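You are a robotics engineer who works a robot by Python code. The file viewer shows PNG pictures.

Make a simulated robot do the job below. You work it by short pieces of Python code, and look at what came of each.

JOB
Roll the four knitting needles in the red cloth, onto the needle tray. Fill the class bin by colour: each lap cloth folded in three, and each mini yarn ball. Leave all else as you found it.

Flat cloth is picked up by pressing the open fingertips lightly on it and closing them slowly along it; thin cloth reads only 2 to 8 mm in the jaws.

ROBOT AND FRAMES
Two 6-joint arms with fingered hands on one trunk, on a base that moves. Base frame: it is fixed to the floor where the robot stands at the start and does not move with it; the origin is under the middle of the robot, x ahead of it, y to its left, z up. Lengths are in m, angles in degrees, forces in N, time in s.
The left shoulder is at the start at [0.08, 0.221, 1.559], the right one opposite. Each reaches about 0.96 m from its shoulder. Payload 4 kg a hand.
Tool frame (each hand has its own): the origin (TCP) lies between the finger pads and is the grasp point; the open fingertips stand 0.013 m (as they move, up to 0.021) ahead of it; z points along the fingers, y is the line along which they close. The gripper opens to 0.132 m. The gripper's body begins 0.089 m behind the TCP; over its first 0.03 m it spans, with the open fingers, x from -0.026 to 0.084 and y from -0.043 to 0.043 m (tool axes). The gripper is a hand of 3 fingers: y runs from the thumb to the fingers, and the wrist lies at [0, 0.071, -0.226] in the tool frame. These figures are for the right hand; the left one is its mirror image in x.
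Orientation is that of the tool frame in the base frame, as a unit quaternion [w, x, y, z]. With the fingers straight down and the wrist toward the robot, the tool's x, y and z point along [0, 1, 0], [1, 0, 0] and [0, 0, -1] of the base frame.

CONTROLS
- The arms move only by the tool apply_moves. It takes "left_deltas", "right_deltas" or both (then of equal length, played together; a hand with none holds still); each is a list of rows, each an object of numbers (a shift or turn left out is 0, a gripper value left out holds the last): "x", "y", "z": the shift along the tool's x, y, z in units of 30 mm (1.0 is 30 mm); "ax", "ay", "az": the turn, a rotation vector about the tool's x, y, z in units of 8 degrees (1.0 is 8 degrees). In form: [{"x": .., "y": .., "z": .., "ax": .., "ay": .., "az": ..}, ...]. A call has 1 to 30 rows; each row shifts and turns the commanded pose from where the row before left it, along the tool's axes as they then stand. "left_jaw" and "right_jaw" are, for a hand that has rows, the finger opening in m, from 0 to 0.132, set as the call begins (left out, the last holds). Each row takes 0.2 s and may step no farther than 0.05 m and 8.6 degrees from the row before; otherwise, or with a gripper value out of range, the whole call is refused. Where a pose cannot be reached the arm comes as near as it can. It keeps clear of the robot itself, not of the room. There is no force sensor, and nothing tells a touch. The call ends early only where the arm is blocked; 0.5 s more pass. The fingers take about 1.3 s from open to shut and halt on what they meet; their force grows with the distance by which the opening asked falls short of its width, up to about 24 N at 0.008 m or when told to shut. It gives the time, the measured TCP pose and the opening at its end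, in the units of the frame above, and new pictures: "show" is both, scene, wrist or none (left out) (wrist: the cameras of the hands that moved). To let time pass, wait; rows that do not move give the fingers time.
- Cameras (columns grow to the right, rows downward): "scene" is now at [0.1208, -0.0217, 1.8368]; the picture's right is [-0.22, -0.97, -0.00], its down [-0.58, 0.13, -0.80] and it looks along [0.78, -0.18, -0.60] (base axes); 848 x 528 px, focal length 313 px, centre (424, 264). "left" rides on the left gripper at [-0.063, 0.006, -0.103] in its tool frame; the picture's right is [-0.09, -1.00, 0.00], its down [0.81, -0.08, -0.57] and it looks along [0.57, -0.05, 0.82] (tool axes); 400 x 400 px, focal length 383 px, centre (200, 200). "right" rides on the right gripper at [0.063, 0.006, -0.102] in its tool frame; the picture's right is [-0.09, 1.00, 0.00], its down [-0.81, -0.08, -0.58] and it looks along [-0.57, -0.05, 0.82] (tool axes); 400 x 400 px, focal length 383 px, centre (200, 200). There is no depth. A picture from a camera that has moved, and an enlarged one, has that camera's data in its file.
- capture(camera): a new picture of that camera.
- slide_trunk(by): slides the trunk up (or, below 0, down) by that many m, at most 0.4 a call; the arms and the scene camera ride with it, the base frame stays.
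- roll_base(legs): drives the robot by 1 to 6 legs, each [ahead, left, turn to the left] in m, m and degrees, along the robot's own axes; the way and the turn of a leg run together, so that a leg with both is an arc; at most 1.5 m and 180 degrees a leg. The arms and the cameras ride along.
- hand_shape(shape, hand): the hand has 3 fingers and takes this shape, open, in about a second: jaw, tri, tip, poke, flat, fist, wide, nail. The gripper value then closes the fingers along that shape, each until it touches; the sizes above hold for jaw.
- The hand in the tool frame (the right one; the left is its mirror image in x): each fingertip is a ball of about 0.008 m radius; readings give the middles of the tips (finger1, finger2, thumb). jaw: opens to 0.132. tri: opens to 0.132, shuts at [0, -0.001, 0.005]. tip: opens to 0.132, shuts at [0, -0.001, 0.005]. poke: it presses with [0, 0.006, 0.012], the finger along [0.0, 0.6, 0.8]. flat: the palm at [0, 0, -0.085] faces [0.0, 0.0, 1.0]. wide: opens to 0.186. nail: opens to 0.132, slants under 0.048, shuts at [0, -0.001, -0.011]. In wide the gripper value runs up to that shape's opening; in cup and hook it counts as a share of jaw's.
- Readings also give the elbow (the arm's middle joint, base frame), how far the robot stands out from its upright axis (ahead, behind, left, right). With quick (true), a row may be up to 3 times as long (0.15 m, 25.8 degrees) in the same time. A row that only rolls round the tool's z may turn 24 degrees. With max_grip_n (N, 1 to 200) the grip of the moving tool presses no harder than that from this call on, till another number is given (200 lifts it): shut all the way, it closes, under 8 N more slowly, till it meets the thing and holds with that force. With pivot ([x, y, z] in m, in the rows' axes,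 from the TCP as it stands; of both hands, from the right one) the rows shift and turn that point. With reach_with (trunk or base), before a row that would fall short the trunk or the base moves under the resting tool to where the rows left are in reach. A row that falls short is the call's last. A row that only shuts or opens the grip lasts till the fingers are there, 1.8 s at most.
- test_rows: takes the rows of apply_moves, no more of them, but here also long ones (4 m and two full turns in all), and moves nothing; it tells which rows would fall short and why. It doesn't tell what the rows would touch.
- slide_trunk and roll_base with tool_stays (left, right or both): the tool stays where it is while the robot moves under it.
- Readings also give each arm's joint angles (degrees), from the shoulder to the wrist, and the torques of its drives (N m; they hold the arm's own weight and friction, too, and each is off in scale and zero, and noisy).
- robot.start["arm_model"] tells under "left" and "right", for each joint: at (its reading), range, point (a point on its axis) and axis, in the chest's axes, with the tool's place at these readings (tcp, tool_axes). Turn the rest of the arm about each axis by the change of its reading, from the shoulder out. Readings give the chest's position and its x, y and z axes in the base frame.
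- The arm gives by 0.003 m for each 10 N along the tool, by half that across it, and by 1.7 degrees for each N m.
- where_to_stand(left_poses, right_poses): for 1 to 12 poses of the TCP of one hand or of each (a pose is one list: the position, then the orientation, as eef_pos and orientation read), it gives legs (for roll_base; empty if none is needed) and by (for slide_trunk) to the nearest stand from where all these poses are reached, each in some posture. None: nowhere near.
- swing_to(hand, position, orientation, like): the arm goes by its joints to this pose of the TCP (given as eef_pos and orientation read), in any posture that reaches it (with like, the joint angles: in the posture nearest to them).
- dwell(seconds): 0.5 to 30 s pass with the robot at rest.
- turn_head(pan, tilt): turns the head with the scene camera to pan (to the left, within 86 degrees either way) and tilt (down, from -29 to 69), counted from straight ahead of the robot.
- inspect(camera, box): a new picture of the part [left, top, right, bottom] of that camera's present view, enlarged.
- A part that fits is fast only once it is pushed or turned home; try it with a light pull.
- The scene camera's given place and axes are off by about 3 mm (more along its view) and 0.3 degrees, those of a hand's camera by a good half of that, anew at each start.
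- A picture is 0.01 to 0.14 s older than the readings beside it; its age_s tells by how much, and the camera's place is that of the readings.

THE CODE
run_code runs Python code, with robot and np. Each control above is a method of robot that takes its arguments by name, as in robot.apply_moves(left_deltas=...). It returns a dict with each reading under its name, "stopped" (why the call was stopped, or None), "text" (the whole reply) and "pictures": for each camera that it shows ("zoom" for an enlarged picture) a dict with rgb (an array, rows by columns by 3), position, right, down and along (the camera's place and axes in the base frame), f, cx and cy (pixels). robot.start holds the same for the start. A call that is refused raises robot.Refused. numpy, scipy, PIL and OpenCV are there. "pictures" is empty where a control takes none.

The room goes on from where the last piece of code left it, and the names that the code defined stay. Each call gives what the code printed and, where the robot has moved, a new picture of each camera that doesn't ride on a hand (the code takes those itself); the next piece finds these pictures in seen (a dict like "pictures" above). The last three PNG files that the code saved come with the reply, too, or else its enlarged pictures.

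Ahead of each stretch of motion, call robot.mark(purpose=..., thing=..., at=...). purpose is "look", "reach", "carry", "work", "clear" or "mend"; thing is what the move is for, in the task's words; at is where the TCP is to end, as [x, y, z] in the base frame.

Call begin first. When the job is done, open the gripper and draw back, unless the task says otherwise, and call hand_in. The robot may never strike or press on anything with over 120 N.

Request:
begin()

```text
The code runs in /workdir/runs/start0.
t: 0.0
left_eef_pos: [0.5668, 0.0332, 0.9213]
left_orientation: [-0.001, 0.708, 0.707, -0.001]
left_finger_gap: 0.1317
left_shape: jaw
left_fingertips: [[-0.0122, 0.074, 0.0043], [0.012, 0.0737, 0.0046], [-0.0004, -0.0751, 0.004]]
left_joint angles: [-18.7, 41.7, 0.0, 27.8, 12.4, -107.5, 18.3]
left_joint torques: [3.0, 18.48, -0.34, 4.39, 0.09, -0.62, 0.17]
left_elbow: [0.343, 0.1331, 1.3054]
right_eef_pos: [0.4805, -0.4816, 0.921]
right_orientation: [-0.002, 0.707, 0.707, 0.0]
right_finger_gap: 0.1318
right_shape: jaw
right_fingertips: [[0.0129, 0.0743, 0.0052], [-0.0121, 0.0742, 0.0043], [0.0002, -0.0754, 0.0039]]
right_joint angles: [28.9, 27.0, 0.0, 53.8, -20.1, -115.5, -31.9]
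right_joint torques: [-0.34, 24.07, -0.7, 8.01, -0.4, -0.33, -0.06]
right_elbow: [0.2569, -0.3198, 1.2428]
trunk travel left (down, up): [-0.811, 0.029]
robot x, y, heading: [0.0007, 0.0006, 0.2]
stands out: [0.7, 0.29, 0.31, 0.535]
chest position: [0.0054, -0.0033, 1.5584]
chest axes: [[1.0, 0.0, -0.0031], [0.0, 1.0, 0.0012], [0.0031, -0.0012, 1.0]]
head pan, tilt: [-12.9, 36.5]
at 0 s; pictures: scene
```

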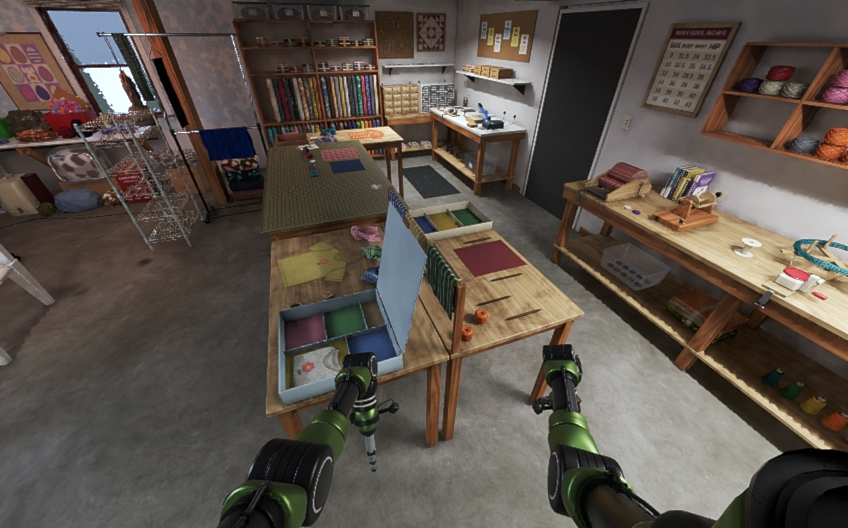

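```python
import numpy as np, pprint
from PIL import Image
print(robot.start.keys())
pprint.pprint({k:v for k,v in robot.start.items() if k not in('pictures','text')})
r=robot.inspect(camera='scene',box=[250,180,450,430])
print(r['text'])
Image.fromarray(r['pictures']['zoom']['rgb']).save('a.png')
r=robot.inspect(camera='scene',box=[400,180,600,380])
Image.fromarray(r['pictures']['zoom']['rgb']).save('b.png')
print(r['pictures']['zoom']['rgb'].shape,{k:v for k,v in r['pictures']['zoom'].items() if k!='rgb'})
```

```text
dict_keys(['stopped', 'text', 't', 'left_eef_pos', 'left_orientation', 'left_finger_gap', 'left_shape', 'left_fingertips', 'left_joint angles', 'left_joint torques', 'left_elbow', 'right_eef_pos', 'right_orientation', 'right_finger_gap', 'right_shape', 'right_fingertips', 'right_joint angles', 'right_joint torques', 'right_elbow', 'trunk travel left (down, up)', 'robot x, y, heading', 'stands out', 'chest position', 'chest axes', 'head pan, tilt', 'pictures', 'arm_model'])
{'arm_model': {'left': {'at': [-18.67,
                               41.71,
                               0.0,
                               27.77,
                               12.42,
                               -107.46,
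                               18.31],
                        'axis': [[-0.0031, 0.0012, 1.0],
                                 [-0.3201, -0.9474, 0.0002],
                                 [0.0, 0.0, 0.0],
                                 [-0.3201, -0.9474, 0.0002],
                                 [-0.8883, 0.3002, 0.3475],
                                 [-0.2418, -0.9491, 0.2019],
                                 [0.6389, 0.0009, 0.7693]],
                        'point': [[0.0748, 0.2229, 0.1037],
                                  [0.0751, 0.2227, 0.0001],
                                  [0.1463, 0.1987, -0.0836],
                                  [0.3391, 0.1335, -0.2537],
                                  [0.4239, 0.1048, -0.3273],
                                  [0.6305, 0.035, -0.4081],
                                  [0.5857, 0.035, -0.4619]],
                        'range': [[-107.0, 107.0],
                                  [-66.0, 124.0],
                                  [0.0, 0.0],
                                  [2.0, 147.0],
                                  [-164.0, 164.0],
                                  [-115.0, 115.0],
                                  [-172.0, 172.0]],
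                        'slides': [False,
                                   False,
                                   False,
                                   False,
                                   False,
                                   False,
                                   False],
                        'tcp': [0.5609, 0.0348, -0.634],
                        'tool_axes': [[0.0001, 1.0, -0.0012],
                                      [1.0, -0.0001, 0.005],
                                      [0.005, -0.0012, -1.0]]},
               'right': {'at': [28.94,
                                26.97,
                                0.0,
                                53.78,
                                -20.11,
                                -115.5,
                                -31.94],
                         'axis': [[0.0031, -0.0012, -1.0],
                                  [-0.4839, -0.8751, -0.0004],
                                  [0.0, 0.0, 0.0],
                                  [-0.4839, -0.8751, -0.0004],
                                  [0.8642, -0.4778, -0.1575],
                                  [-0.4071, -0.8481, 0.3392],
                                  [-0.6389, -0.001, -0.7693]],
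                         'point': [[0.0748, -0.2188, 0.1043],
                                   [0.0751, -0.2189, 0.0006],
                                   [0.1201, -0.2437, -0.0994],
                                   [0.2546, -0.318, -0.3157],
                                   [0.3439, -0.3674, -0.3704],
                                   [0.5449, -0.4785, -0.407],
                                   [0.5002, -0.4786, -0.4609]],
                         'range': [[-107.0, 107.0],
                                   [-66.0, 124.0],
                                   [0.0, 0.0],
                                   [2.0, 147.0],
                                   [-164.0, 164.0],
                                   [-115.0, 115.0],
                                   [-172.0, 172.0]],
                         'slides': [False,
                                    False,
                                    False,
                                    False,
                                    False,
                                    False,
                                    False],
                         'tcp': [0.4754, -0.4788, -0.633],
                         'tool_axes': [[0.0002, 1.0, -0.0015],
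                                       [1.0, -0.0002, 0.0051],
                                       [0.0051, -0.0015, -1.0]]}},
 'chest axes': [[1.0, 0.0, -0.0031],
                [0.0, 1.0, 0.0012],
                [0.0031, -0.0012, 1.0]],
 'chest position': [0.0054, -0.0033, 1.5584],
 'head pan, tilt': [-12.9, 36.5],
 'left_eef_pos': [0.5668, 0.0332, 0.9213],
 'left_elbow': [0.343, 0.1331, 1.3054],
 'left_finger_gap': 0.1317,
 'left_fingertips': [[-0.0122, 0.074, 0.0043],
                     [0.012, 0.0737, 0.0046],
                     [-0.0004, -0.0751, 0.004]],
 'left_joint angles': [-18.7, 41.7, 0.0, 27.8, 12.4, -107.5, 18.3],
 'left_joint torques': [3.0, 18.48, -0.34, 4.39, 0.09, -0.62, 0.17],
 'left_orientation': [-0.001, 0.708, 0.707, -0.001],
 'left_shape': 'jaw',
 'right_eef_pos': [0.4805, -0.4816, 0.921],
 'right_elbow': [0.2569, -0.3198, 1.2428],
 'right_finger_gap': 0.1318,
 'right_fingertips': [[0.0129, 0.0743, 0.0052],
                      [-0.0121, 0.0742, 0.0043],
                      [0.0002, -0.0754, 0.0039]],
 'right_joint angles': [28.9, 27.0, 0.0, 53.8, -20.1, -115.5, -31.9],
 'right_joint torques': [-0.34, 24.07, -0.7, 8.01, -0.4, -0.33, -0.06],
 'right_orientation': [-0.002, 0.707, 0.707, 0.0],
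 'right_shape': 'jaw',
 'robot x, y, heading': [0.0007, 0.0006, 0.2],
 'stands out': [0.7, 0.29, 0.31, 0.535],
 'stopped': None,
 't': 0.0,
 'trunk travel left (down, up)': [-0.811, 0.029]}
2.11 times; it has an f, cx and cy of its own
(528, 848, 3) {'position': array([ 0.1208, -0.0217,  1.8368]), 'right': array([-2.232e-01, -9.748e-01, -5.000e-04]), 'down': array([-0.5827,  0.1338, -0.8016]), 'along': array([ 0.7815, -0.1786, -0.5979]), 'f': 826.0, 'cx': 223.4, 'cy': 221.8, 'age_s': 0.032}
at 0 s; pictures: a.png, b.png
```

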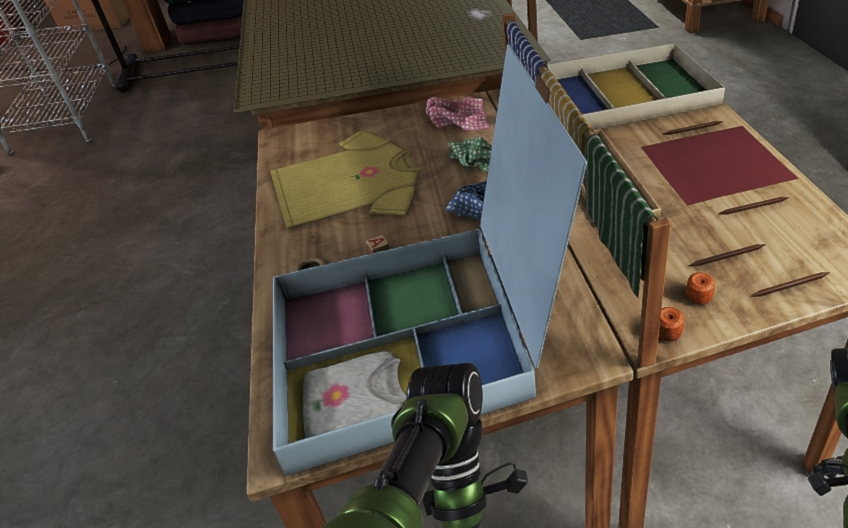

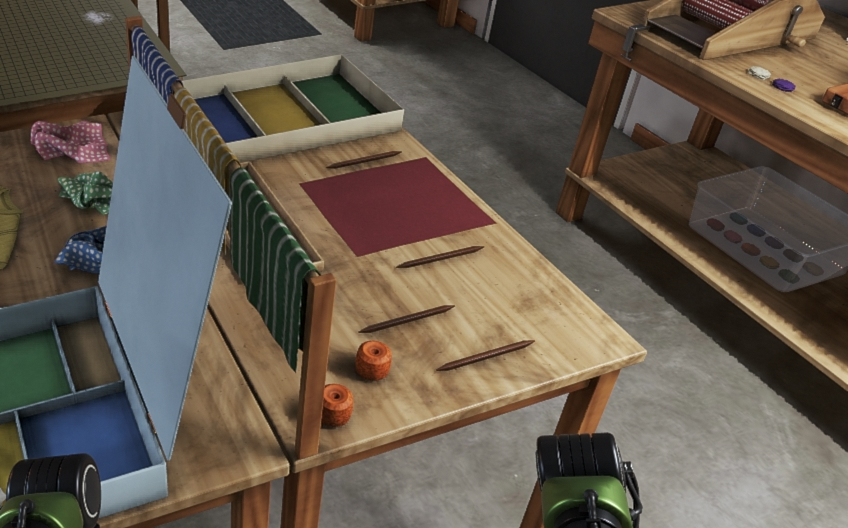

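```python
def zoom(box,name,cam='scene'):
    r=robot.inspect(camera=cam,box=box)
    p=r['pictures']['zoom']
    Image.fromarray(p['rgb']).save(name)
    return p
z1=zoom([400,185,510,255],'a.png')
z2=zoom([400,230,530,310],'b.png')
z3=zoom([430,280,590,370],'c.png')
```

```text
at 0 s; pictures: a.png, b.png, c.png
```

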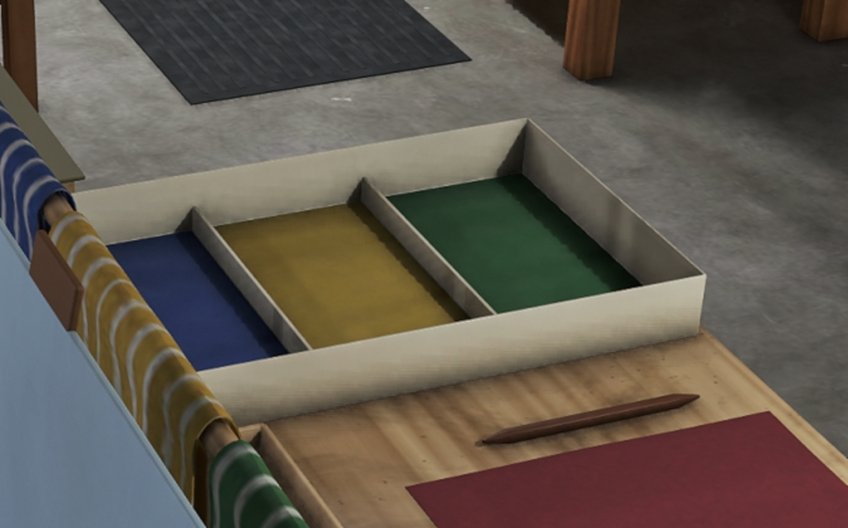

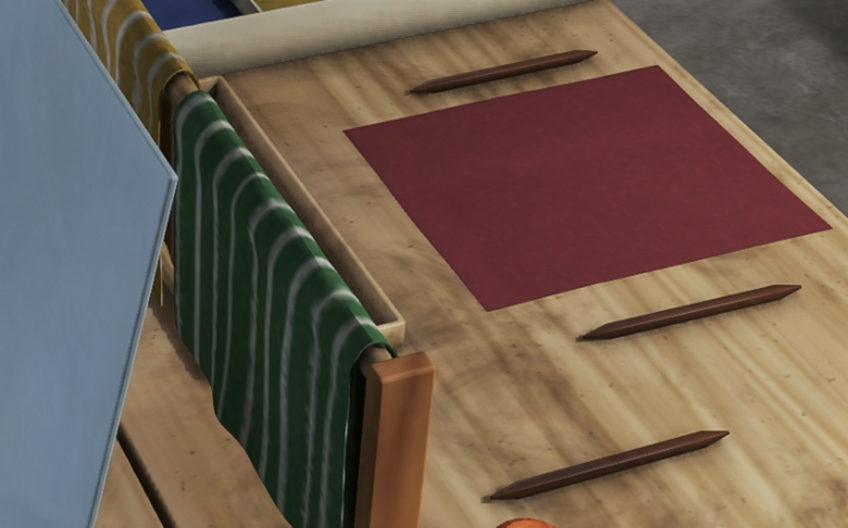

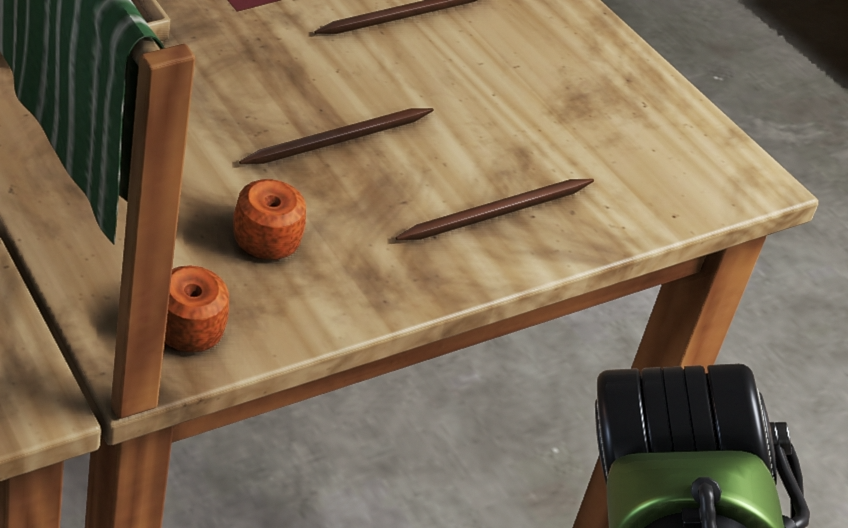

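```python
def ray(p,u,v):
    d=np.array(p['along'])+(u-p['cx'])/p['f']*np.array(p['right'])+(v-p['cy'])/p['f']*np.array(p['down'])
    return np.array(p['position'],float),d/np.linalg.norm(d)
def onz(p,u,v,z):
    o,d=ray(p,u,v); return o+d*(z-o[2])/d[2]
def proj(p,X):
    q=np.array(X,float)-np.array(p['position']); 
    z=q@p['along']; return np.array([p['cx']+p['f']*(q@p['right'])/z,p['cy']+p['f']*(q@p['down'])/z])
def tri(*obs):
    A=np.zeros((3,3));b=np.zeros(3)
    rs=[ray(*o) for o in obs]
    for o,d in rs:
        M=np.eye(3)-np.outer(d,d);A+=M;b+=M@o
    X=np.linalg.solve(A,b)
    return X,[round(float(np.linalg.norm(np.cross(X-o,d))),4) for o,d in rs]
np.set_printoptions(precision=4,suppress=True)
s0=robot.start['pictures']['scene']
for nm,uv in dict(leg=(448,440),leg2=(432,446),legR=(534,403),benchleg1=(553,262),benchleg2=(683,368),benchshelf=(835,470)).items(): print(nm,onz(s0,*uv,0))
for z in (0.7,0.75,0.8):
    print(z,onz(z3,108,432,z),onz(z3,818,203,z),onz(z1,700,332,z), onz(s0,564,183,z+.15),onz(s0,848,345,z+.15))
z4=zoom([540,150,848,480],'a.png')
z5=zoom([380,180,440,260],'b.png')
```

```text
leg [ 0.8855 -0.3336  0.    ]
leg2 [ 0.8748 -0.2387  0.    ]
legR [ 0.9759 -0.9108  0.    ]
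benchleg1 [ 2.268  -1.8224  0.    ]
benchleg2 [ 0.977  -2.0205  0.    ]
benchshelf [ 0.2915 -2.2575  0.    ]
0.7 [ 0.9237 -0.3226  0.7   ] [ 1.0224 -1.0519  0.7   ] [ 1.9062 -0.9254  0.7   ] [ 2.2239 -1.6622  0.85  ] [ 0.5226 -1.815   0.85  ]
0.75 [ 0.8884 -0.3094  0.75  ] [ 0.9827 -1.0066  0.75  ] [ 1.8277 -0.8857  0.75  ] [ 2.1173 -1.5791  0.9   ] [ 0.5022 -1.7241  0.9   ]
0.8 [ 0.8531 -0.2961  0.8   ] [ 0.9431 -0.9613  0.8   ] [ 1.7492 -0.8459  0.8   ] [ 2.0107 -1.496   0.95  ] [ 0.4819 -1.6333  0.95  ]
at 0 s; pictures: a.png, b.png
```

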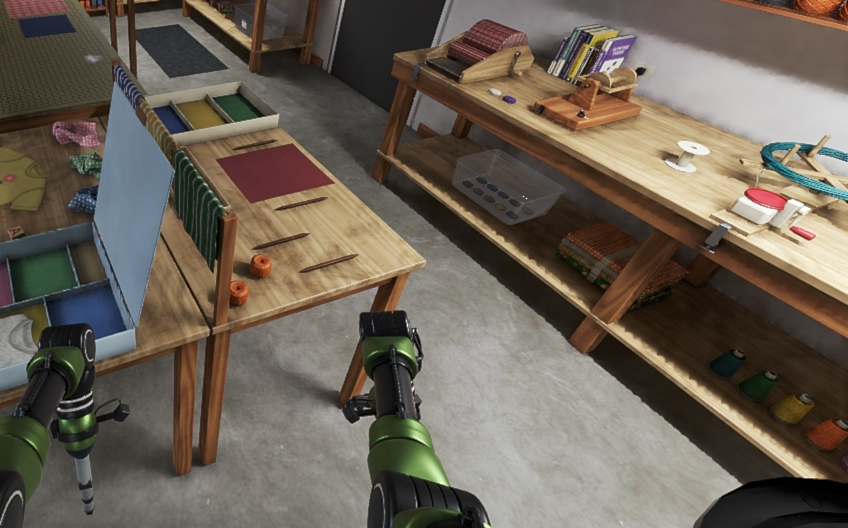

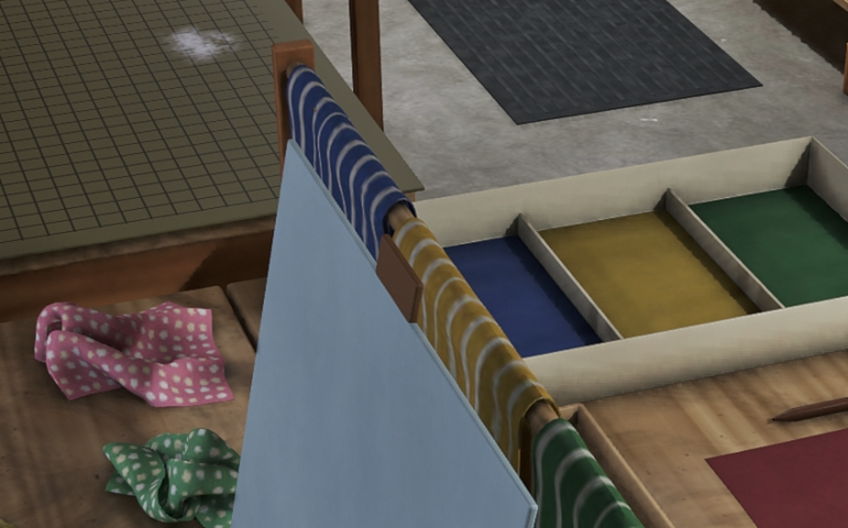

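```python
robot.mark(purpose='look',thing='the aisle beside the work table',at=[0.48,-0.48,0.92])
r=robot.turn_head(pan=-65,tilt=42)
s1=r['pictures']['scene']
print({k:v for k,v in s1.items() if k!='rgb'})
```

```text
{'position': array([ 0.0711, -0.078 ,  1.8287]), 'right': array([-0.9061, -0.4231,  0.0023]), 'down': array([-0.2857,  0.6078, -0.7409]), 'along': array([ 0.312 , -0.672 , -0.6716]), 'f': 312.9, 'cx': 424.0, 'cy': 264.0, 'age_s': 0.043}
at 2 s; pictures: scene
```

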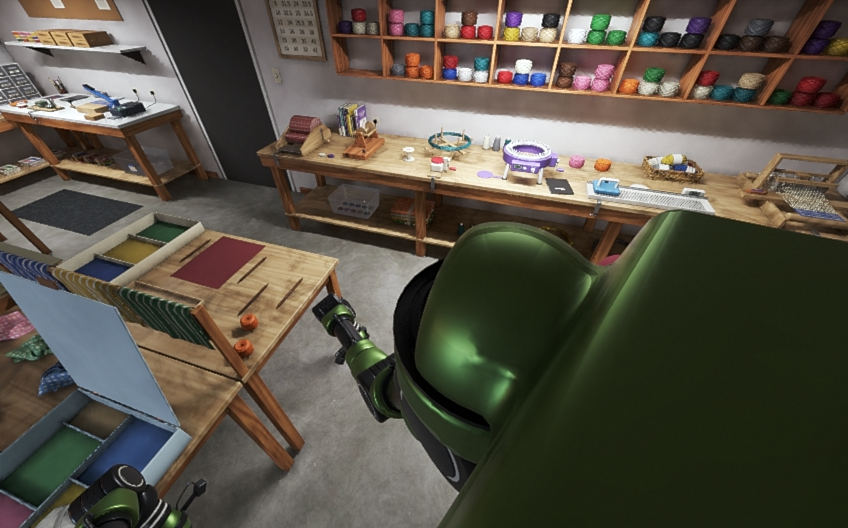

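```python
z6=zoom([240,100,620,290],'a.png')
z7=zoom([60,200,350,400],'b.png')
for z in (0.75,0.8,0.85):
    print(z,[onz(s1,*uv,z) for uv in [(258,151),(433,181),(595,205)]], onz(s0,564,184,z),onz(s0,768,287,z))
print(onz(s1,420,256,0),onz(s1,295,229,0))
```

```text
0.75 [array([ 2.4558, -1.8535,  0.75  ]), array([ 0.8925, -1.9978,  0.75  ]), array([-0.1918, -2.1471,  0.75  ])] [ 2.4167 -1.8155  0.75  ] [ 0.9363 -2.0725  0.75  ]
0.8 [array([ 2.3452, -1.7712,  0.8   ]), array([ 0.8545, -1.9088,  0.8   ]), array([-0.1796, -2.0512,  0.8   ])] [ 2.3111 -1.733   0.8   ] [ 0.8988 -1.9781  0.8   ]
0.85 [array([ 2.2347, -1.6889,  0.85  ]), array([ 0.8164, -1.8199,  0.85  ]), array([-0.1674, -1.9553,  0.85  ])] [ 2.2055 -1.6505  0.85  ] [ 0.8613 -1.8838  0.85  ]
[ 0.9982 -1.9892  0.    ] [ 2.2963 -1.8319  0.    ]
at 2 s; pictures: a.png, b.png
```

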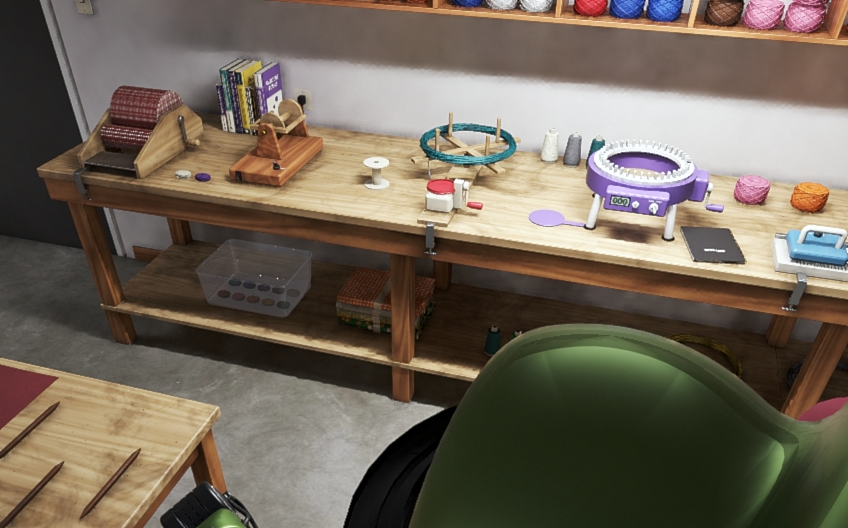

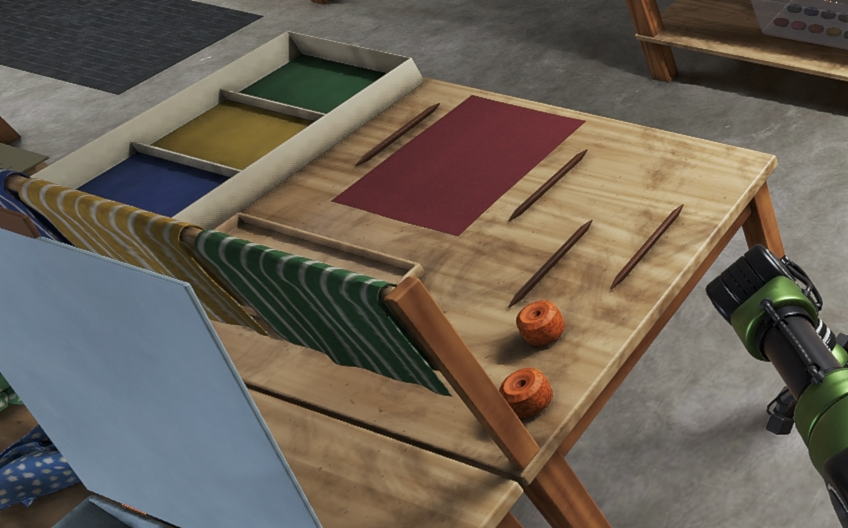

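```python
def leg_to(cur,tgt):
    x,y,h=cur; X,Y,H=tgt
    th=np.radians(H-h); a=np.radians(h)+th/2
    d=np.array([X-x,Y-y]); R=np.array([[np.cos(a),np.sin(a)],[-np.sin(a),np.cos(a)]])
    k=1 if abs(th)<1e-6 else (th/2)/np.sin(th/2)
    v=R@d*k
    return [float(v[0]),float(v[1]),float(H-h)]
robot.mark(purpose='reach',thing='the work table with the needles',at=[1.1,-0.9,0.92])
r=robot.turn_head(pan=0,tilt=48)
cur=r['robot x, y, heading']
l=leg_to(cur,(0.25,-1.25,45));print(l)
r=robot.roll_base(legs=[l])
print(r['text'])
s2=r['pictures']['scene']
```

```text
[-0.25693888118120595, -1.282800943357008, 44.8]
t: 6.3
left_eef_pos: [0.5612, 0.0163, 0.921]
left_orientation: [-0.001, 0.701, 0.713, 0.0]
left_finger_gap: 0.1317
left_shape: jaw
left_fingertips: [[-0.0122, 0.074, 0.0043], [0.012, 0.0737, 0.0046], [-0.0004, -0.0751, 0.004]]
left_joint angles: [-18.7, 41.9, 0.0, 27.3, 12.4, -107.3, 18.3]
left_joint torques: [2.74, 18.53, -0.31, 4.18, 0.04, -0.62, 0.14]
left_elbow: [0.3383, 0.112, 1.3042]
right_eef_pos: [0.4843, -0.4991, 0.9217]
right_orientation: [-0.002, 0.701, 0.713, 0.0]
right_finger_gap: 0.1318
right_shape: jaw
right_fingertips: [[0.0129, 0.0743, 0.0052], [-0.0121, 0.0742, 0.0043], [0.0002, -0.0754, 0.0039]]
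right_joint angles: [29.0, 27.0, 0.0, 53.7, -20.1, -115.6, -32.0]
right_joint torques: [-0.44, 23.79, -0.59, 7.89, -0.39, -0.37, -0.06]
right_elbow: [0.2568, -0.3426, 1.2413]
trunk travel left (down, up): [-0.811, 0.029]
robot x, y, heading: [-0.0017, -0.022, 1.1]
stands out: [0.7, 0.29, 0.31, 0.536]
chest position: [0.0016, -0.0267, 1.5584]
chest axes: [[0.9999, 0.0162, -0.0031], [-0.0162, 0.9999, 0.0012], [0.0032, -0.0011, 1.0]]
head pan, tilt: [-0.1, 47.9]
stopped in leg 1: the robot was blocked (the scanner: something stands in the base's way); the commanded pose is now the measured one
at 6 s; pictures: scene
```

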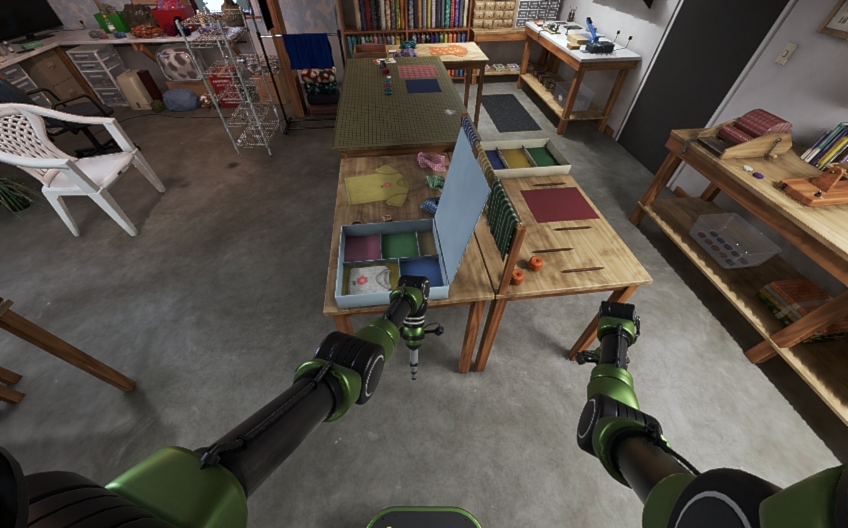

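```python
def cap(cam,name=None,scale=1):
    r=robot.capture(camera=cam); p=r['pictures'][cam]
    if name:
        im=Image.fromarray(p['rgb'])
        if scale!=1: im=im.resize((int(im.width*scale),int(im.height*scale)),Image.LANCZOS)
        im.save(name)
    return p
pl=cap('left','a.png');pr=cap('right','b.png')
print(onz(s2,424,507,0.3),onz(s2,424,528,0),onz(s2,680,500,0),onz(s2,740,480,0))
```

```text
[ 0.2178 -0.0226  0.3   ] [ 0.1651 -0.023   0.    ] [ 0.2824 -1.2138  0.    ] [ 0.3645 -1.5438  0.    ]
at 6 s; pictures: a.png, b.png
```

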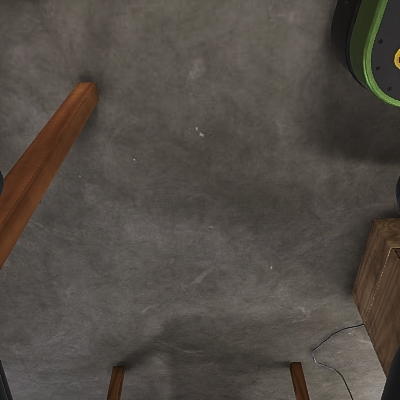

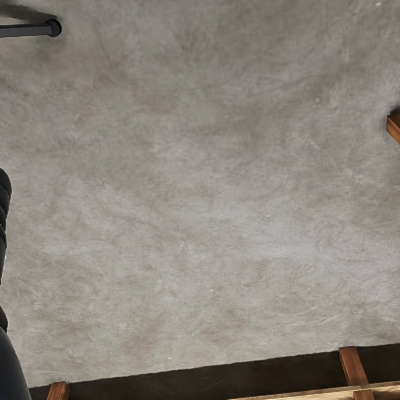

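```python
print(onz(pr,52,27,0.03),onz(pr,0,32,0.08),onz(pr,0,0,0),onz(pr,0,170,0),onz(pr,30,380,0),onz(pr,390,120,0),onz(pr,345,348,0))
print(onz(pl,372,222,0),onz(pl,352,297,0),onz(pl,340,50,0.1),onz(pl,390,103,0.2))
z=zoom([0,0,120,120],'a.png','right')
```

```text
[ 0.1174 -0.5955  0.03  ] [ 0.0134 -0.5887  0.08  ] [-0.0001 -0.532   0.    ] [-0.1777 -0.9909  0.    ] [-0.4793 -2.1596  0.    ] [ 0.9926 -0.9148  0.    ] [ 1.0168 -2.0073  0.    ]
[-0.1056  0.6988  0.    ] [-0.1667  1.0763  0.    ] [0.2206 0.1435 0.1   ] [0.111  0.2208 0.2   ]
at 6 s; pictures: a.png
```

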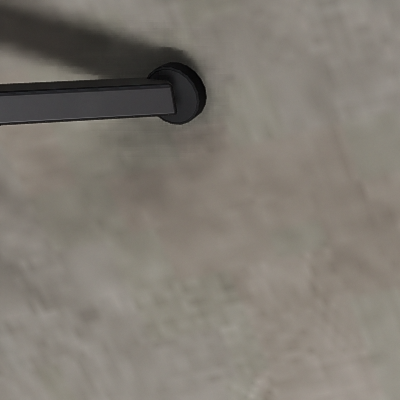

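```python
robot.mark(purpose='reach',thing='the work table with the needles',at=[0.5,-1.0,0.92])
cur=r['robot x, y, heading']
l1=leg_to(cur,(0.12,0.0,-38)); l2=leg_to((0.12,0,-38),(0.42,-0.27,-38))
print(l1,l2)
r=robot.roll_base(legs=[l1,l2])
print(r['stopped'],r['robot x, y, heading'],r['left_eef_pos'],r['right_eef_pos'])
s3=r['pictures']['scene']
pr=cap('right','b.png');pl=cap('left','a.png')
```

```text
[0.1106161135096869, 0.06055260859592634, -39.1] [0.40263182441994433, -0.028064460876117456, 0.0]
None [0.4171, -0.2763, -37.8] [0.8852, -0.597, 0.92] [0.5044, -0.9481, 0.9217]
at 12 s; pictures: scene, b.png, a.png
```

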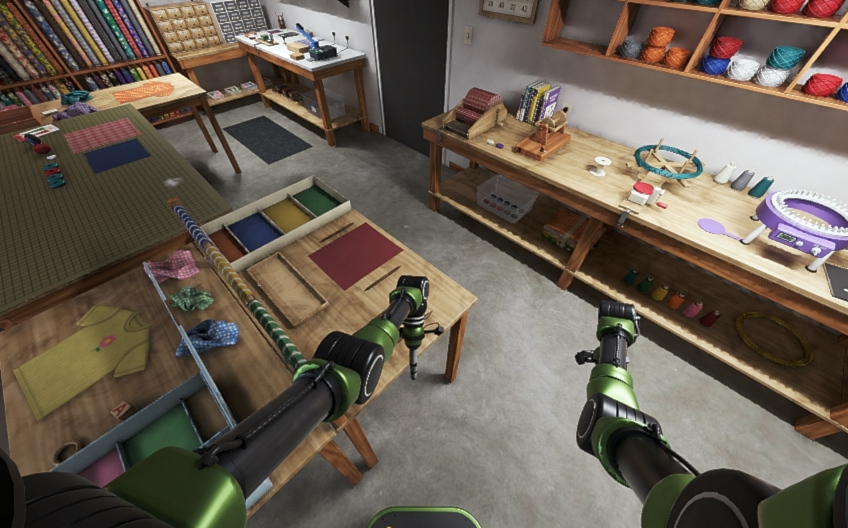

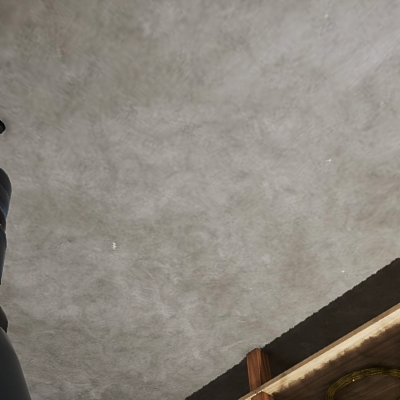

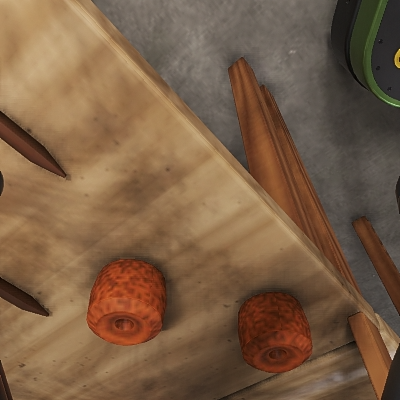

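```python
z8=zoom([200,160,490,350],'a.png')
z9=zoom([420,270,490,320],'b.png')
print(onz(pr,0,125,0))
```

```text
[-0.1869 -0.8398  0.    ]
at 12 s; pictures: a.png, b.png
```

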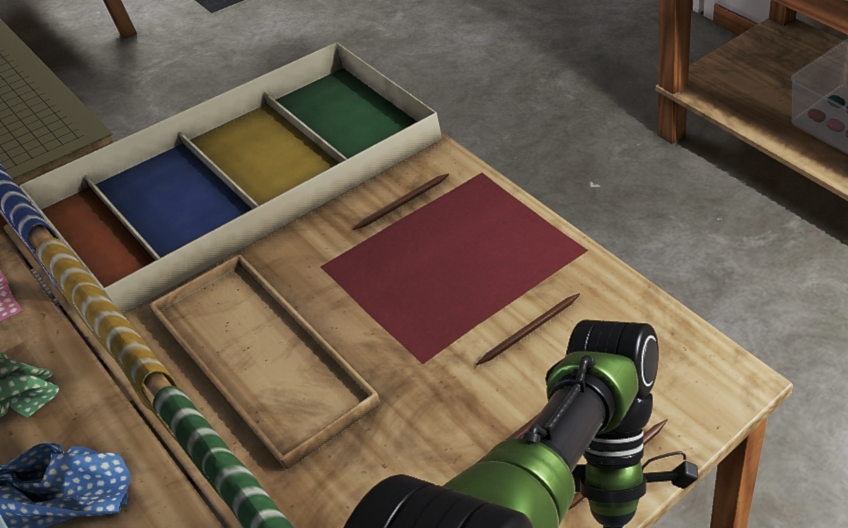

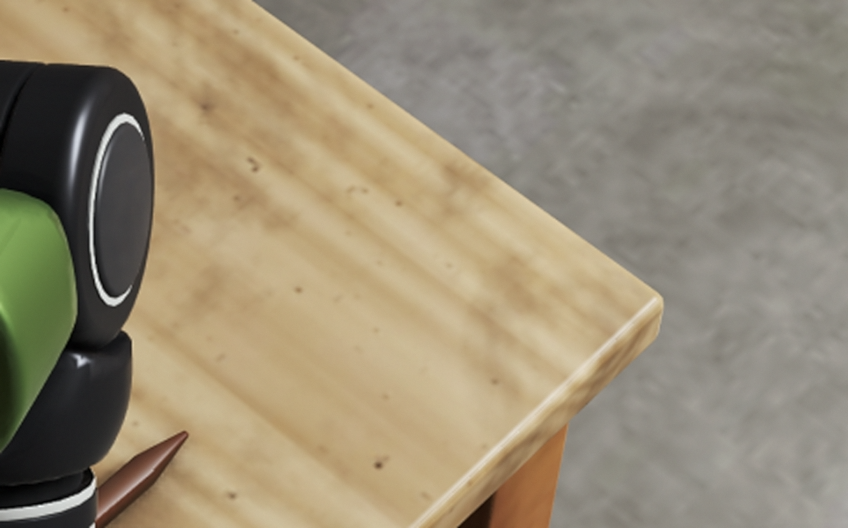

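```python
pairs=dict(c1=((z2,344,130),(z8,321,267)),c2=((z2,658,65),(z8,483,173)),c3=((z2,832,229),(z8,588,251)),c4=((z2,487,311),(z8,423,363)),
 tc=((z3,816,201),(z9,661,296)),binTR=((z1,706,274),(z8,437,112)),binFar=((z1,528,119),(z8,337,43)),binBot=((z1,701,333),(z8,441,137)),
 trayA=((z2,404,322),(z8,378,394)),trayB=((z2,220,77),(z8,241,255)))
for k,v in pairs.items(): print(k,*tri(*v))
for uv in [(151,303),(283,457),(18,185)]: print(onz(z8,*uv,0.775))
```

```text
c1 [ 1.5864 -0.529   0.7972] [0.0034, 0.0034]
c2 [ 1.634  -0.8584  0.7903] [0.0028, 0.0028]
c3 [ 1.3585 -0.8952  0.7885] [0.0033, 0.0033]
c4 [ 1.3179 -0.5676  0.7905] [0.0035, 0.0035]
tc [ 0.9621 -0.9769  0.7805] [0.0021, 0.0021]
binTR [ 1.775  -0.8536  0.8439] [0.003, 0.003]
binFar [ 2.094  -0.8042  0.8479] [0.0035, 0.0035]
binBot [ 1.7636 -0.8487  0.7943] [0.0057, 0.0057]
trayA [ 1.2879 -0.4857  0.8175] [0.0025, 0.0025]
trayB [ 1.6751 -0.4354  0.8123] [0.0029, 0.0029]
[ 1.7062 -0.2846  0.775 ]
[ 1.3078 -0.3392  0.775 ]
[ 2.1431 -0.1841  0.775 ]
at 12 s; pictures: none, as the robot has not moved
```

```python
TH=np.radians(7.6); O=np.array([0.962,-0.977,0]); U=np.array([np.cos(TH),np.sin(TH),0]); V=np.array([-np.sin(TH),np.cos(TH),0]); Z=np.array([0,0,1.])
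RT=np.stack([U,V,Z],1)
def W(u,v,z=0): return O+u*U+v*V+z*Z
def T(X): return RT.T@(np.array(X,float)-O)
st=W(0.5,-0.38)
wps=[tuple(r['robot x, y, heading']),(0.54,-0.72,-28),(0.58,-1.2,20),(0.95,-1.45,90),(st[0],st[1],97.6)]
legs=[leg_to(a,b) for a,b in zip(wps[:-1],wps[1:])]
print(legs)
robot.mark(purpose='reach',thing='the work table with the needles',at=W(0.47,0.19,0.92).tolist())
r=robot.roll_base(legs=legs)
print(r['text'])
s4=r['pictures']['scene']
```

```text
[[0.344615709954643, -0.30615625509105865, 9.799999999999997], [0.07557646413697895, -0.4902518018301543, 48.0], [0.007918645053130047, -0.4755065193081046, 70.0], [0.12522898670384824, -0.5678221748482412, 7.599999999999994]]
t: 23.8
left_eef_pos: [1.4127, -0.742, 0.9213]
left_orientation: [-0.001, -0.057, 0.998, -0.001]
left_finger_gap: 0.1317
left_shape: jaw
left_fingertips: [[-0.0122, 0.074, 0.0043], [0.012, 0.0737, 0.0046], [-0.0004, -0.0751, 0.004]]
left_joint angles: [-18.7, 41.8, 0.0, 27.4, 12.4, -107.3, 18.3]
left_joint torques: [1.49, 19.25, 0.21, 4.06, 0.13, -0.51, 0.2]
left_elbow: [1.3405, -0.9726, 1.3057]
right_eef_pos: [1.9322, -0.7667, 0.9229]
right_orientation: [0.0, -0.057, 0.998, -0.001]
right_finger_gap: 0.1318
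right_shape: jaw
right_fingertips: [[0.0129, 0.0743, 0.0052], [-0.0121, 0.0742, 0.0043], [0.0002, -0.0754, 0.0039]]
right_joint angles: [28.9, 27.0, 0.0, 53.8, -20.1, -115.7, -31.9]
right_joint torques: [0.12, 24.68, -0.63, 8.07, -0.35, -0.29, -0.04]
right_elbow: [1.7986, -1.0066, 1.2394]
trunk travel left (down, up): [-0.811, 0.029]
robot x, y, heading: [1.5139, -1.3006, 96.5]
stands out: [0.699, 0.29, 0.312, 0.534]
chest position: [1.5088, -1.2947, 1.559]
chest axes: [[-0.113, 0.9936, -0.0025], [-0.9936, -0.113, 0.0], [-0.0003, 0.0025, 1.0]]
head pan, tilt: [-0.1, 47.9]
cut short: leg 3
at 24 s; pictures: scene
```

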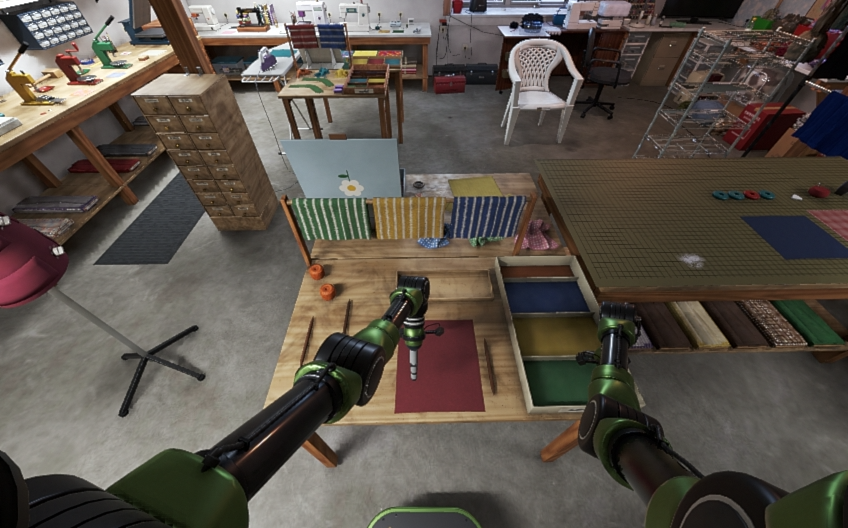

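```python
za=zoom([270,180,550,270],'a.png')
zb=zoom([260,250,520,430],'b.png')
zc=zoom([440,240,660,430],'c.png')
```

```text
at 24 s; pictures: a.png, b.png, c.png
```

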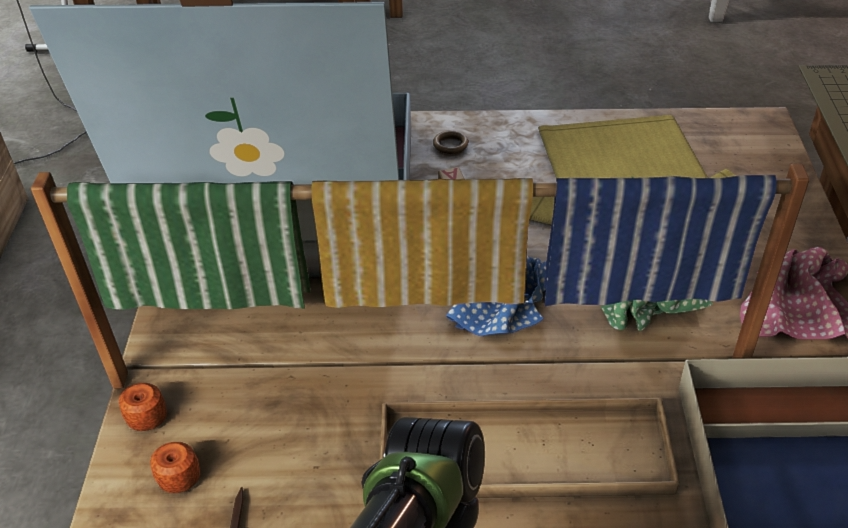

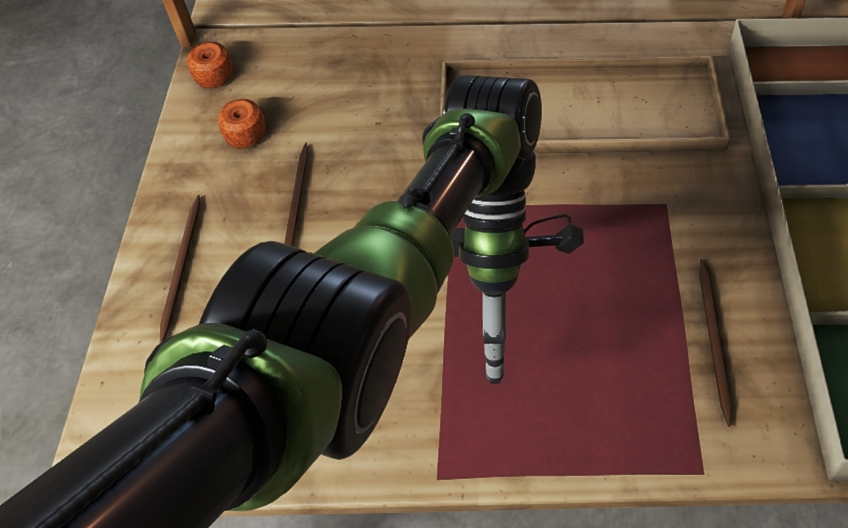

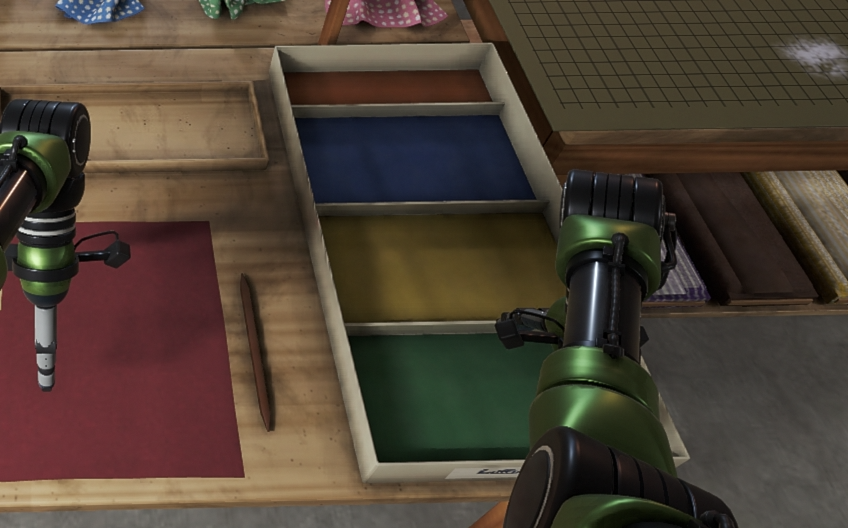

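```python
pairs=dict(c2=((z2,658,65),(z8,483,173),(zb,704,474)),c3=((z2,832,229),(z8,588,251),(zb,437,480)),c1=((z2,344,130),(z8,321,267),(zb,667,205)),
 binTR=((z1,706,274),(z8,437,112),(zc,378,462)),trayB=((z2,220,77),(z8,241,255),(zb,729,139)),
 n4a=((z2,597,52),(z8,448,175),(zb,732,426)),n4b=((z2,410,91),(z8,354,228),(zb,702,259)),
 n1b=((z3,395,239),(zb,199,195)),n2b=((z3,239,162),(zb,306,143)),
 yA=((z3,274,201),(zb,242,114)),yB=((z3,193,290),(zb,209,55)),
 postL=((z3,168,52),(za,43,178)),postR=((z5,293,47),(za,798,168)))
for k,v in pairs.items():
    X,e=tri(*v); print(k,T(X),e)
pl=cap('left','a.png',2);pr=cap('right','b.png',2)
zd=zoom([540,390,600,425],'c.png')
```

```text
c2 [0.6963 0.0229 0.7814] [0.0068, 0.0018, 0.0076]
c3 [0.4129 0.0243 0.7811] [0.0063, 0.0013, 0.0058]
c1 [0.699  0.3555 0.7826] [0.007, 0.0028, 0.0063]
binTR [0.8283 0.0155 0.8435] [0.0074, 0.0014, 0.0088]
trayB [0.7908 0.4411 0.8064] [0.0066, 0.0015, 0.0069]
n4a [0.7336 0.071  0.7849] [0.0084, 0.0029, 0.0078]
n4b [0.7309 0.2717 0.7892] [0.007, 0.0006, 0.0074]
n1b [0.0872 0.3794 0.7902] [0.0057, 0.0057]
n2b [0.2165 0.4593 0.7907] [0.0055, 0.0055]
yA [0.1324 0.4783 0.8305] [0.0084, 0.0084]
yB [0.067  0.5856 0.8312] [0.0071, 0.0071]
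postL [0.0151 0.6577 1.1431] [0.0076, 0.0076]
postR [0.916  0.6578 1.1419] [0.0075, 0.0075]
at 24 s; pictures: a.png, b.png, c.png
```

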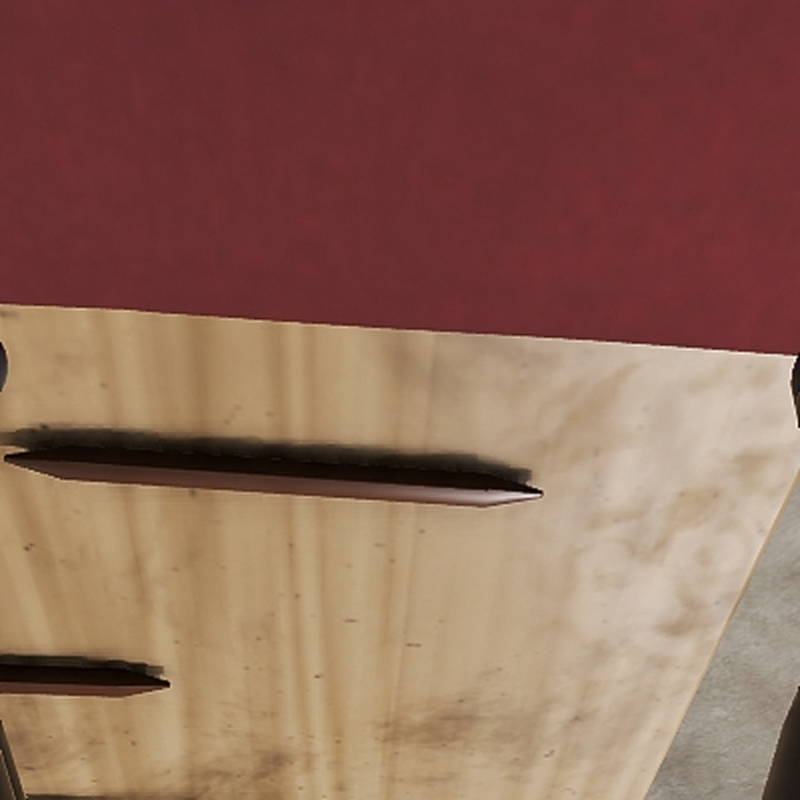

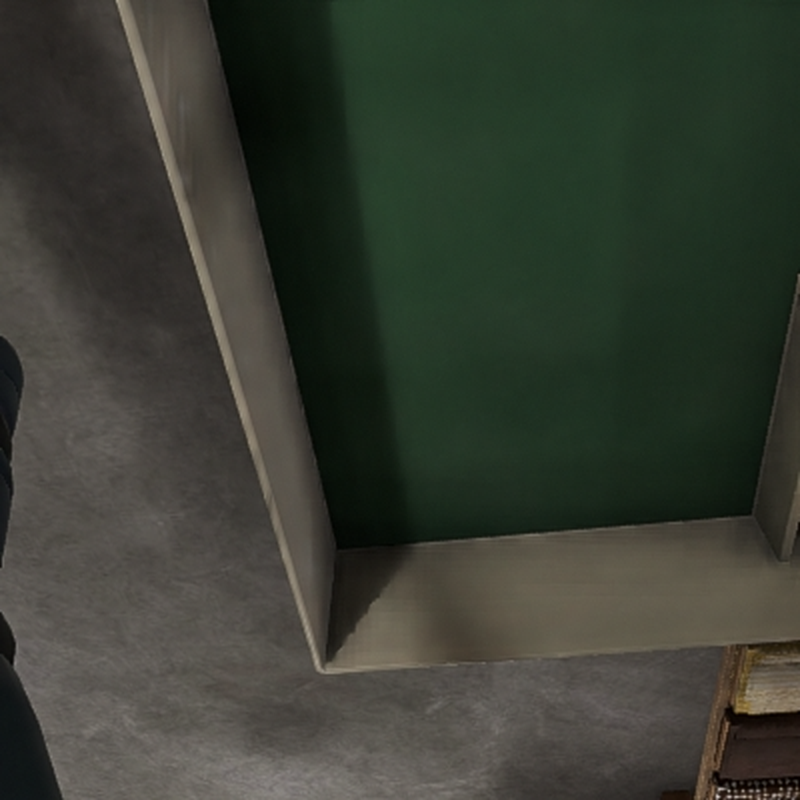

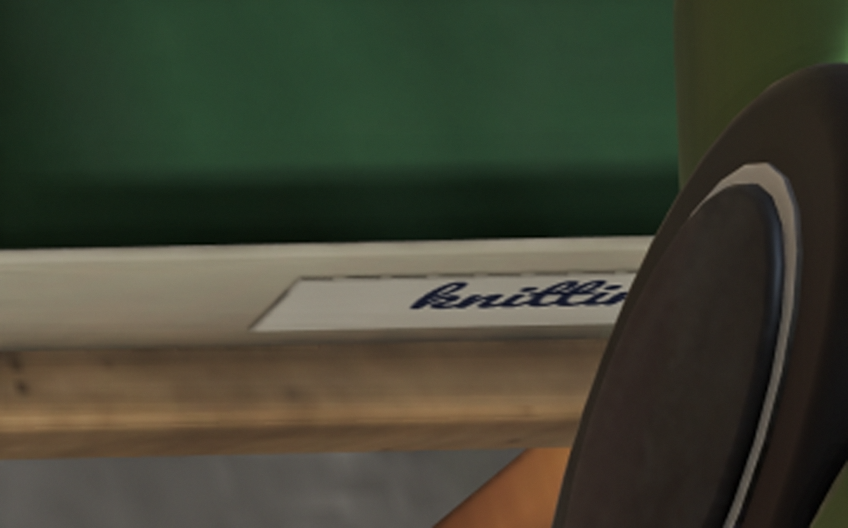

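```python
from scipy.spatial.transform import Rotation as Rot, Slerp
from scipy.optimize import least_squares
pl1=pl; pr1=pr
OBS=dict(c1=[(z2,344,130),(z8,321,267),(zb,667,205),(z7,332,202)],
 c2=[(z2,658,65),(z8,483,173),(zb,704,474),(z7,472,96)],
 c3=[(z2,832,229),(z8,588,251),(zb,437,480),(z7,586,121)],
 c4=[(z2,487,311),(z8,423,363),(z7,458,236)],
 binTR=[(z1,706,274),(z8,437,112),(zc,378,462)],
 binFar=[(z1,528,119),(z8,337,43),(pr1,161,335)],
 trayB=[(z2,220,77),(z8,241,255),(zb,729,139)],
 n4a=[(z2,597,52),(z8,448,175),(zb,732,426)],n4b=[(z2,410,91),(z8,354,228),(zb,702,259)],
 n3a=[(z2,801,288),(z8,579,295),(pl1,271.5,247)],n3b=[(z2,581,338),(z8,476,363),(pl1,2.5,229)],
 n2a=[(z3,433,110),(pl1,85,342)],n2b=[(z3,239,162),(zb,306,143)],
 n1a=[(z3,594,180),(z9,187,433)],n1b=[(z3,395,239),(zb,199,195)],
 yA=[(z3,274,201),(zb,242,114)],yB=[(z3,193,290),(zb,209,55)],
 postL=[(z3,168,52),(za,43,178)],postR=[(z5,293,47),(za,798,168)])
def corr(p,e):
    R=np.stack([p['right'],p['down'],p['along']],1)
    R2=R@Rot.from_rotvec(e[3:]).as_matrix()
    q=dict(p); q['position']=np.array(p['position'])+R@e[:3]; q['right'],q['down'],q['along']=R2.T
    return q
def camid(p): return 'left' if p is pl1 else 'right' if p is pr1 else 'scene'
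keys=list(OBS)
X0=np.array([tri(*OBS[k])[0] for k in keys])
def res(x):
    E=dict(scene=x[:6],left=x[6:12],right=x[12:18]); X=x[18:].reshape(-1,3); out=[]
    for k,Xk in zip(keys,X):
        for p,u,v in OBS[k]:
            c=camid(p); q=corr(p,E[c]); d=np.linalg.norm(Xk-q['position'])
            out+=list((proj(q,Xk)-[u,v])/p['f']*d/0.0015)
    out+=list(x[:3]/0.003)+list(x[3:6]/np.radians(0.3))
    for j in (6,12): out+=list(x[j:j+3]/0.0015)+list(x[j+3:j+6]/np.radians(0.2))
    zs=[X[keys.index(k)][2] for k in ('c1','c2','c3','c4')]
    out+=list((np.array(zs)-np.mean(zs))/0.0005)
    return np.array(out)
sol=least_squares(res,np.r_[np.zeros(18),X0.ravel()],loss='soft_l1')
x=sol.x; print(x[:3],np.degrees(x[3:6]),x[6:9],np.degrees(x[9:12]),np.sqrt(np.mean(sol.fun**2)))
PT={k:T(Xk) for k,Xk in zip(keys,x[18:].reshape(-1,3))}
for k in keys: print(k,PT[k])
ES=x[:6].copy()
```

```text
[-0.0043 -0.0006  0.0038] [ 0.4076 -0.1809 -0.2945] [-0.0009 -0.0006 -0.0003] [ 0.0454 -0.0783  0.0261] 0.5624462539542794
c1 [0.6944 0.3632 0.8003]
c2 [0.6944 0.0342 0.8005]
c3 [0.4151 0.0331 0.8004]
c4 [0.4162 0.3622 0.8004]
binTR [0.824  0.0275 0.8628]
binFar [1.1465 0.0344 0.8663]
trayB [0.7848 0.4484 0.8241]
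n4a [0.7305 0.0815 0.8047]
n4b [0.7267 0.2802 0.8076]
n3a [0.3494 0.1116 0.8053]
n3b [0.3549 0.3105 0.8063]
n2a [0.2184 0.2643 0.8047]
n2b [0.2167 0.4643 0.8058]
n1a [0.0908 0.1832 0.8059]
n1b [0.0898 0.3837 0.8049]
yA [0.1334 0.4829 0.8443]
yB [0.0675 0.5891 0.8451]
postL [0.0134 0.6618 1.1527]
postR [0.9089 0.6678 1.1534]
at 24 s; pictures: none, as the robot has not moved
```

```python
zn=zoom([190,200,290,300],'a.png','left')
zn2=zoom([405,300,445,390],'b.png')
zn3=zoom([470,325,510,405],'c.png')
AM=robot.start['arm_model']
IDX=[0,1,3,4,5,6]
def fk(side,q):
    m=AM[side]; R=np.eye(3); t=np.zeros(3); pts=[]
    for i in range(7):
        a=np.array(m['axis'][i]); p=np.array(m['point'][i])
        pts.append(R@p+t)
        if i==2: continue
        Ri=Rot.from_rotvec(a/np.linalg.norm(a)*np.radians(q[i]-m['at'][i])).as_matrix()
        t=R@(p-Ri@p)+t; R=R@Ri
    return R@np.array(m['tcp'])+t, R@np.array(m['tool_axes']).T, pts
def q2R(q): return Rot.from_quat([q[1],q[2],q[3],q[0]]).as_matrix()
def R2q(R): q=Rot.from_matrix(R).as_quat(); return [float(q[3]),float(q[0]),float(q[1]),float(q[2])]
for s in ('left','right'):
    p,R,pts=fk(s,r[s+'_joint angles']); C=np.array(r['chest axes']).T
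    print(C@p+r['chest position'],r[s+'_eef_pos'], (C@R).round(3)[:,1], q2R(r[s+'_orientation'])[:,1])
    C2=np.array(r['chest axes']); print(' alt',C2@p+r['chest position'])
print(T([*r['robot x, y, heading'][:2],0]),T(r['left_eef_pos']),T(r['right_eef_pos']))
```

```text
[ 1.411  -0.7438  0.9227] [1.4127, -0.742, 0.9213] [-0.113  0.994  0.001] [-0.1139  0.9935 -0.0019]
 alt [ 1.4818 -1.8551  0.924 ]
[ 1.9306 -0.77    0.9254] [1.9322, -0.7667, 0.9229] [-0.112  0.994  0.   ] [-0.1139  0.9935 -0.002 ]
 alt [ 0.9814 -1.7129  0.9252]
[ 0.5043 -0.3937  0.    ] [0.4778 0.1733 0.9213] [0.9895 0.0801 0.9229]
at 24 s; pictures: a.png, b.png, c.png
```

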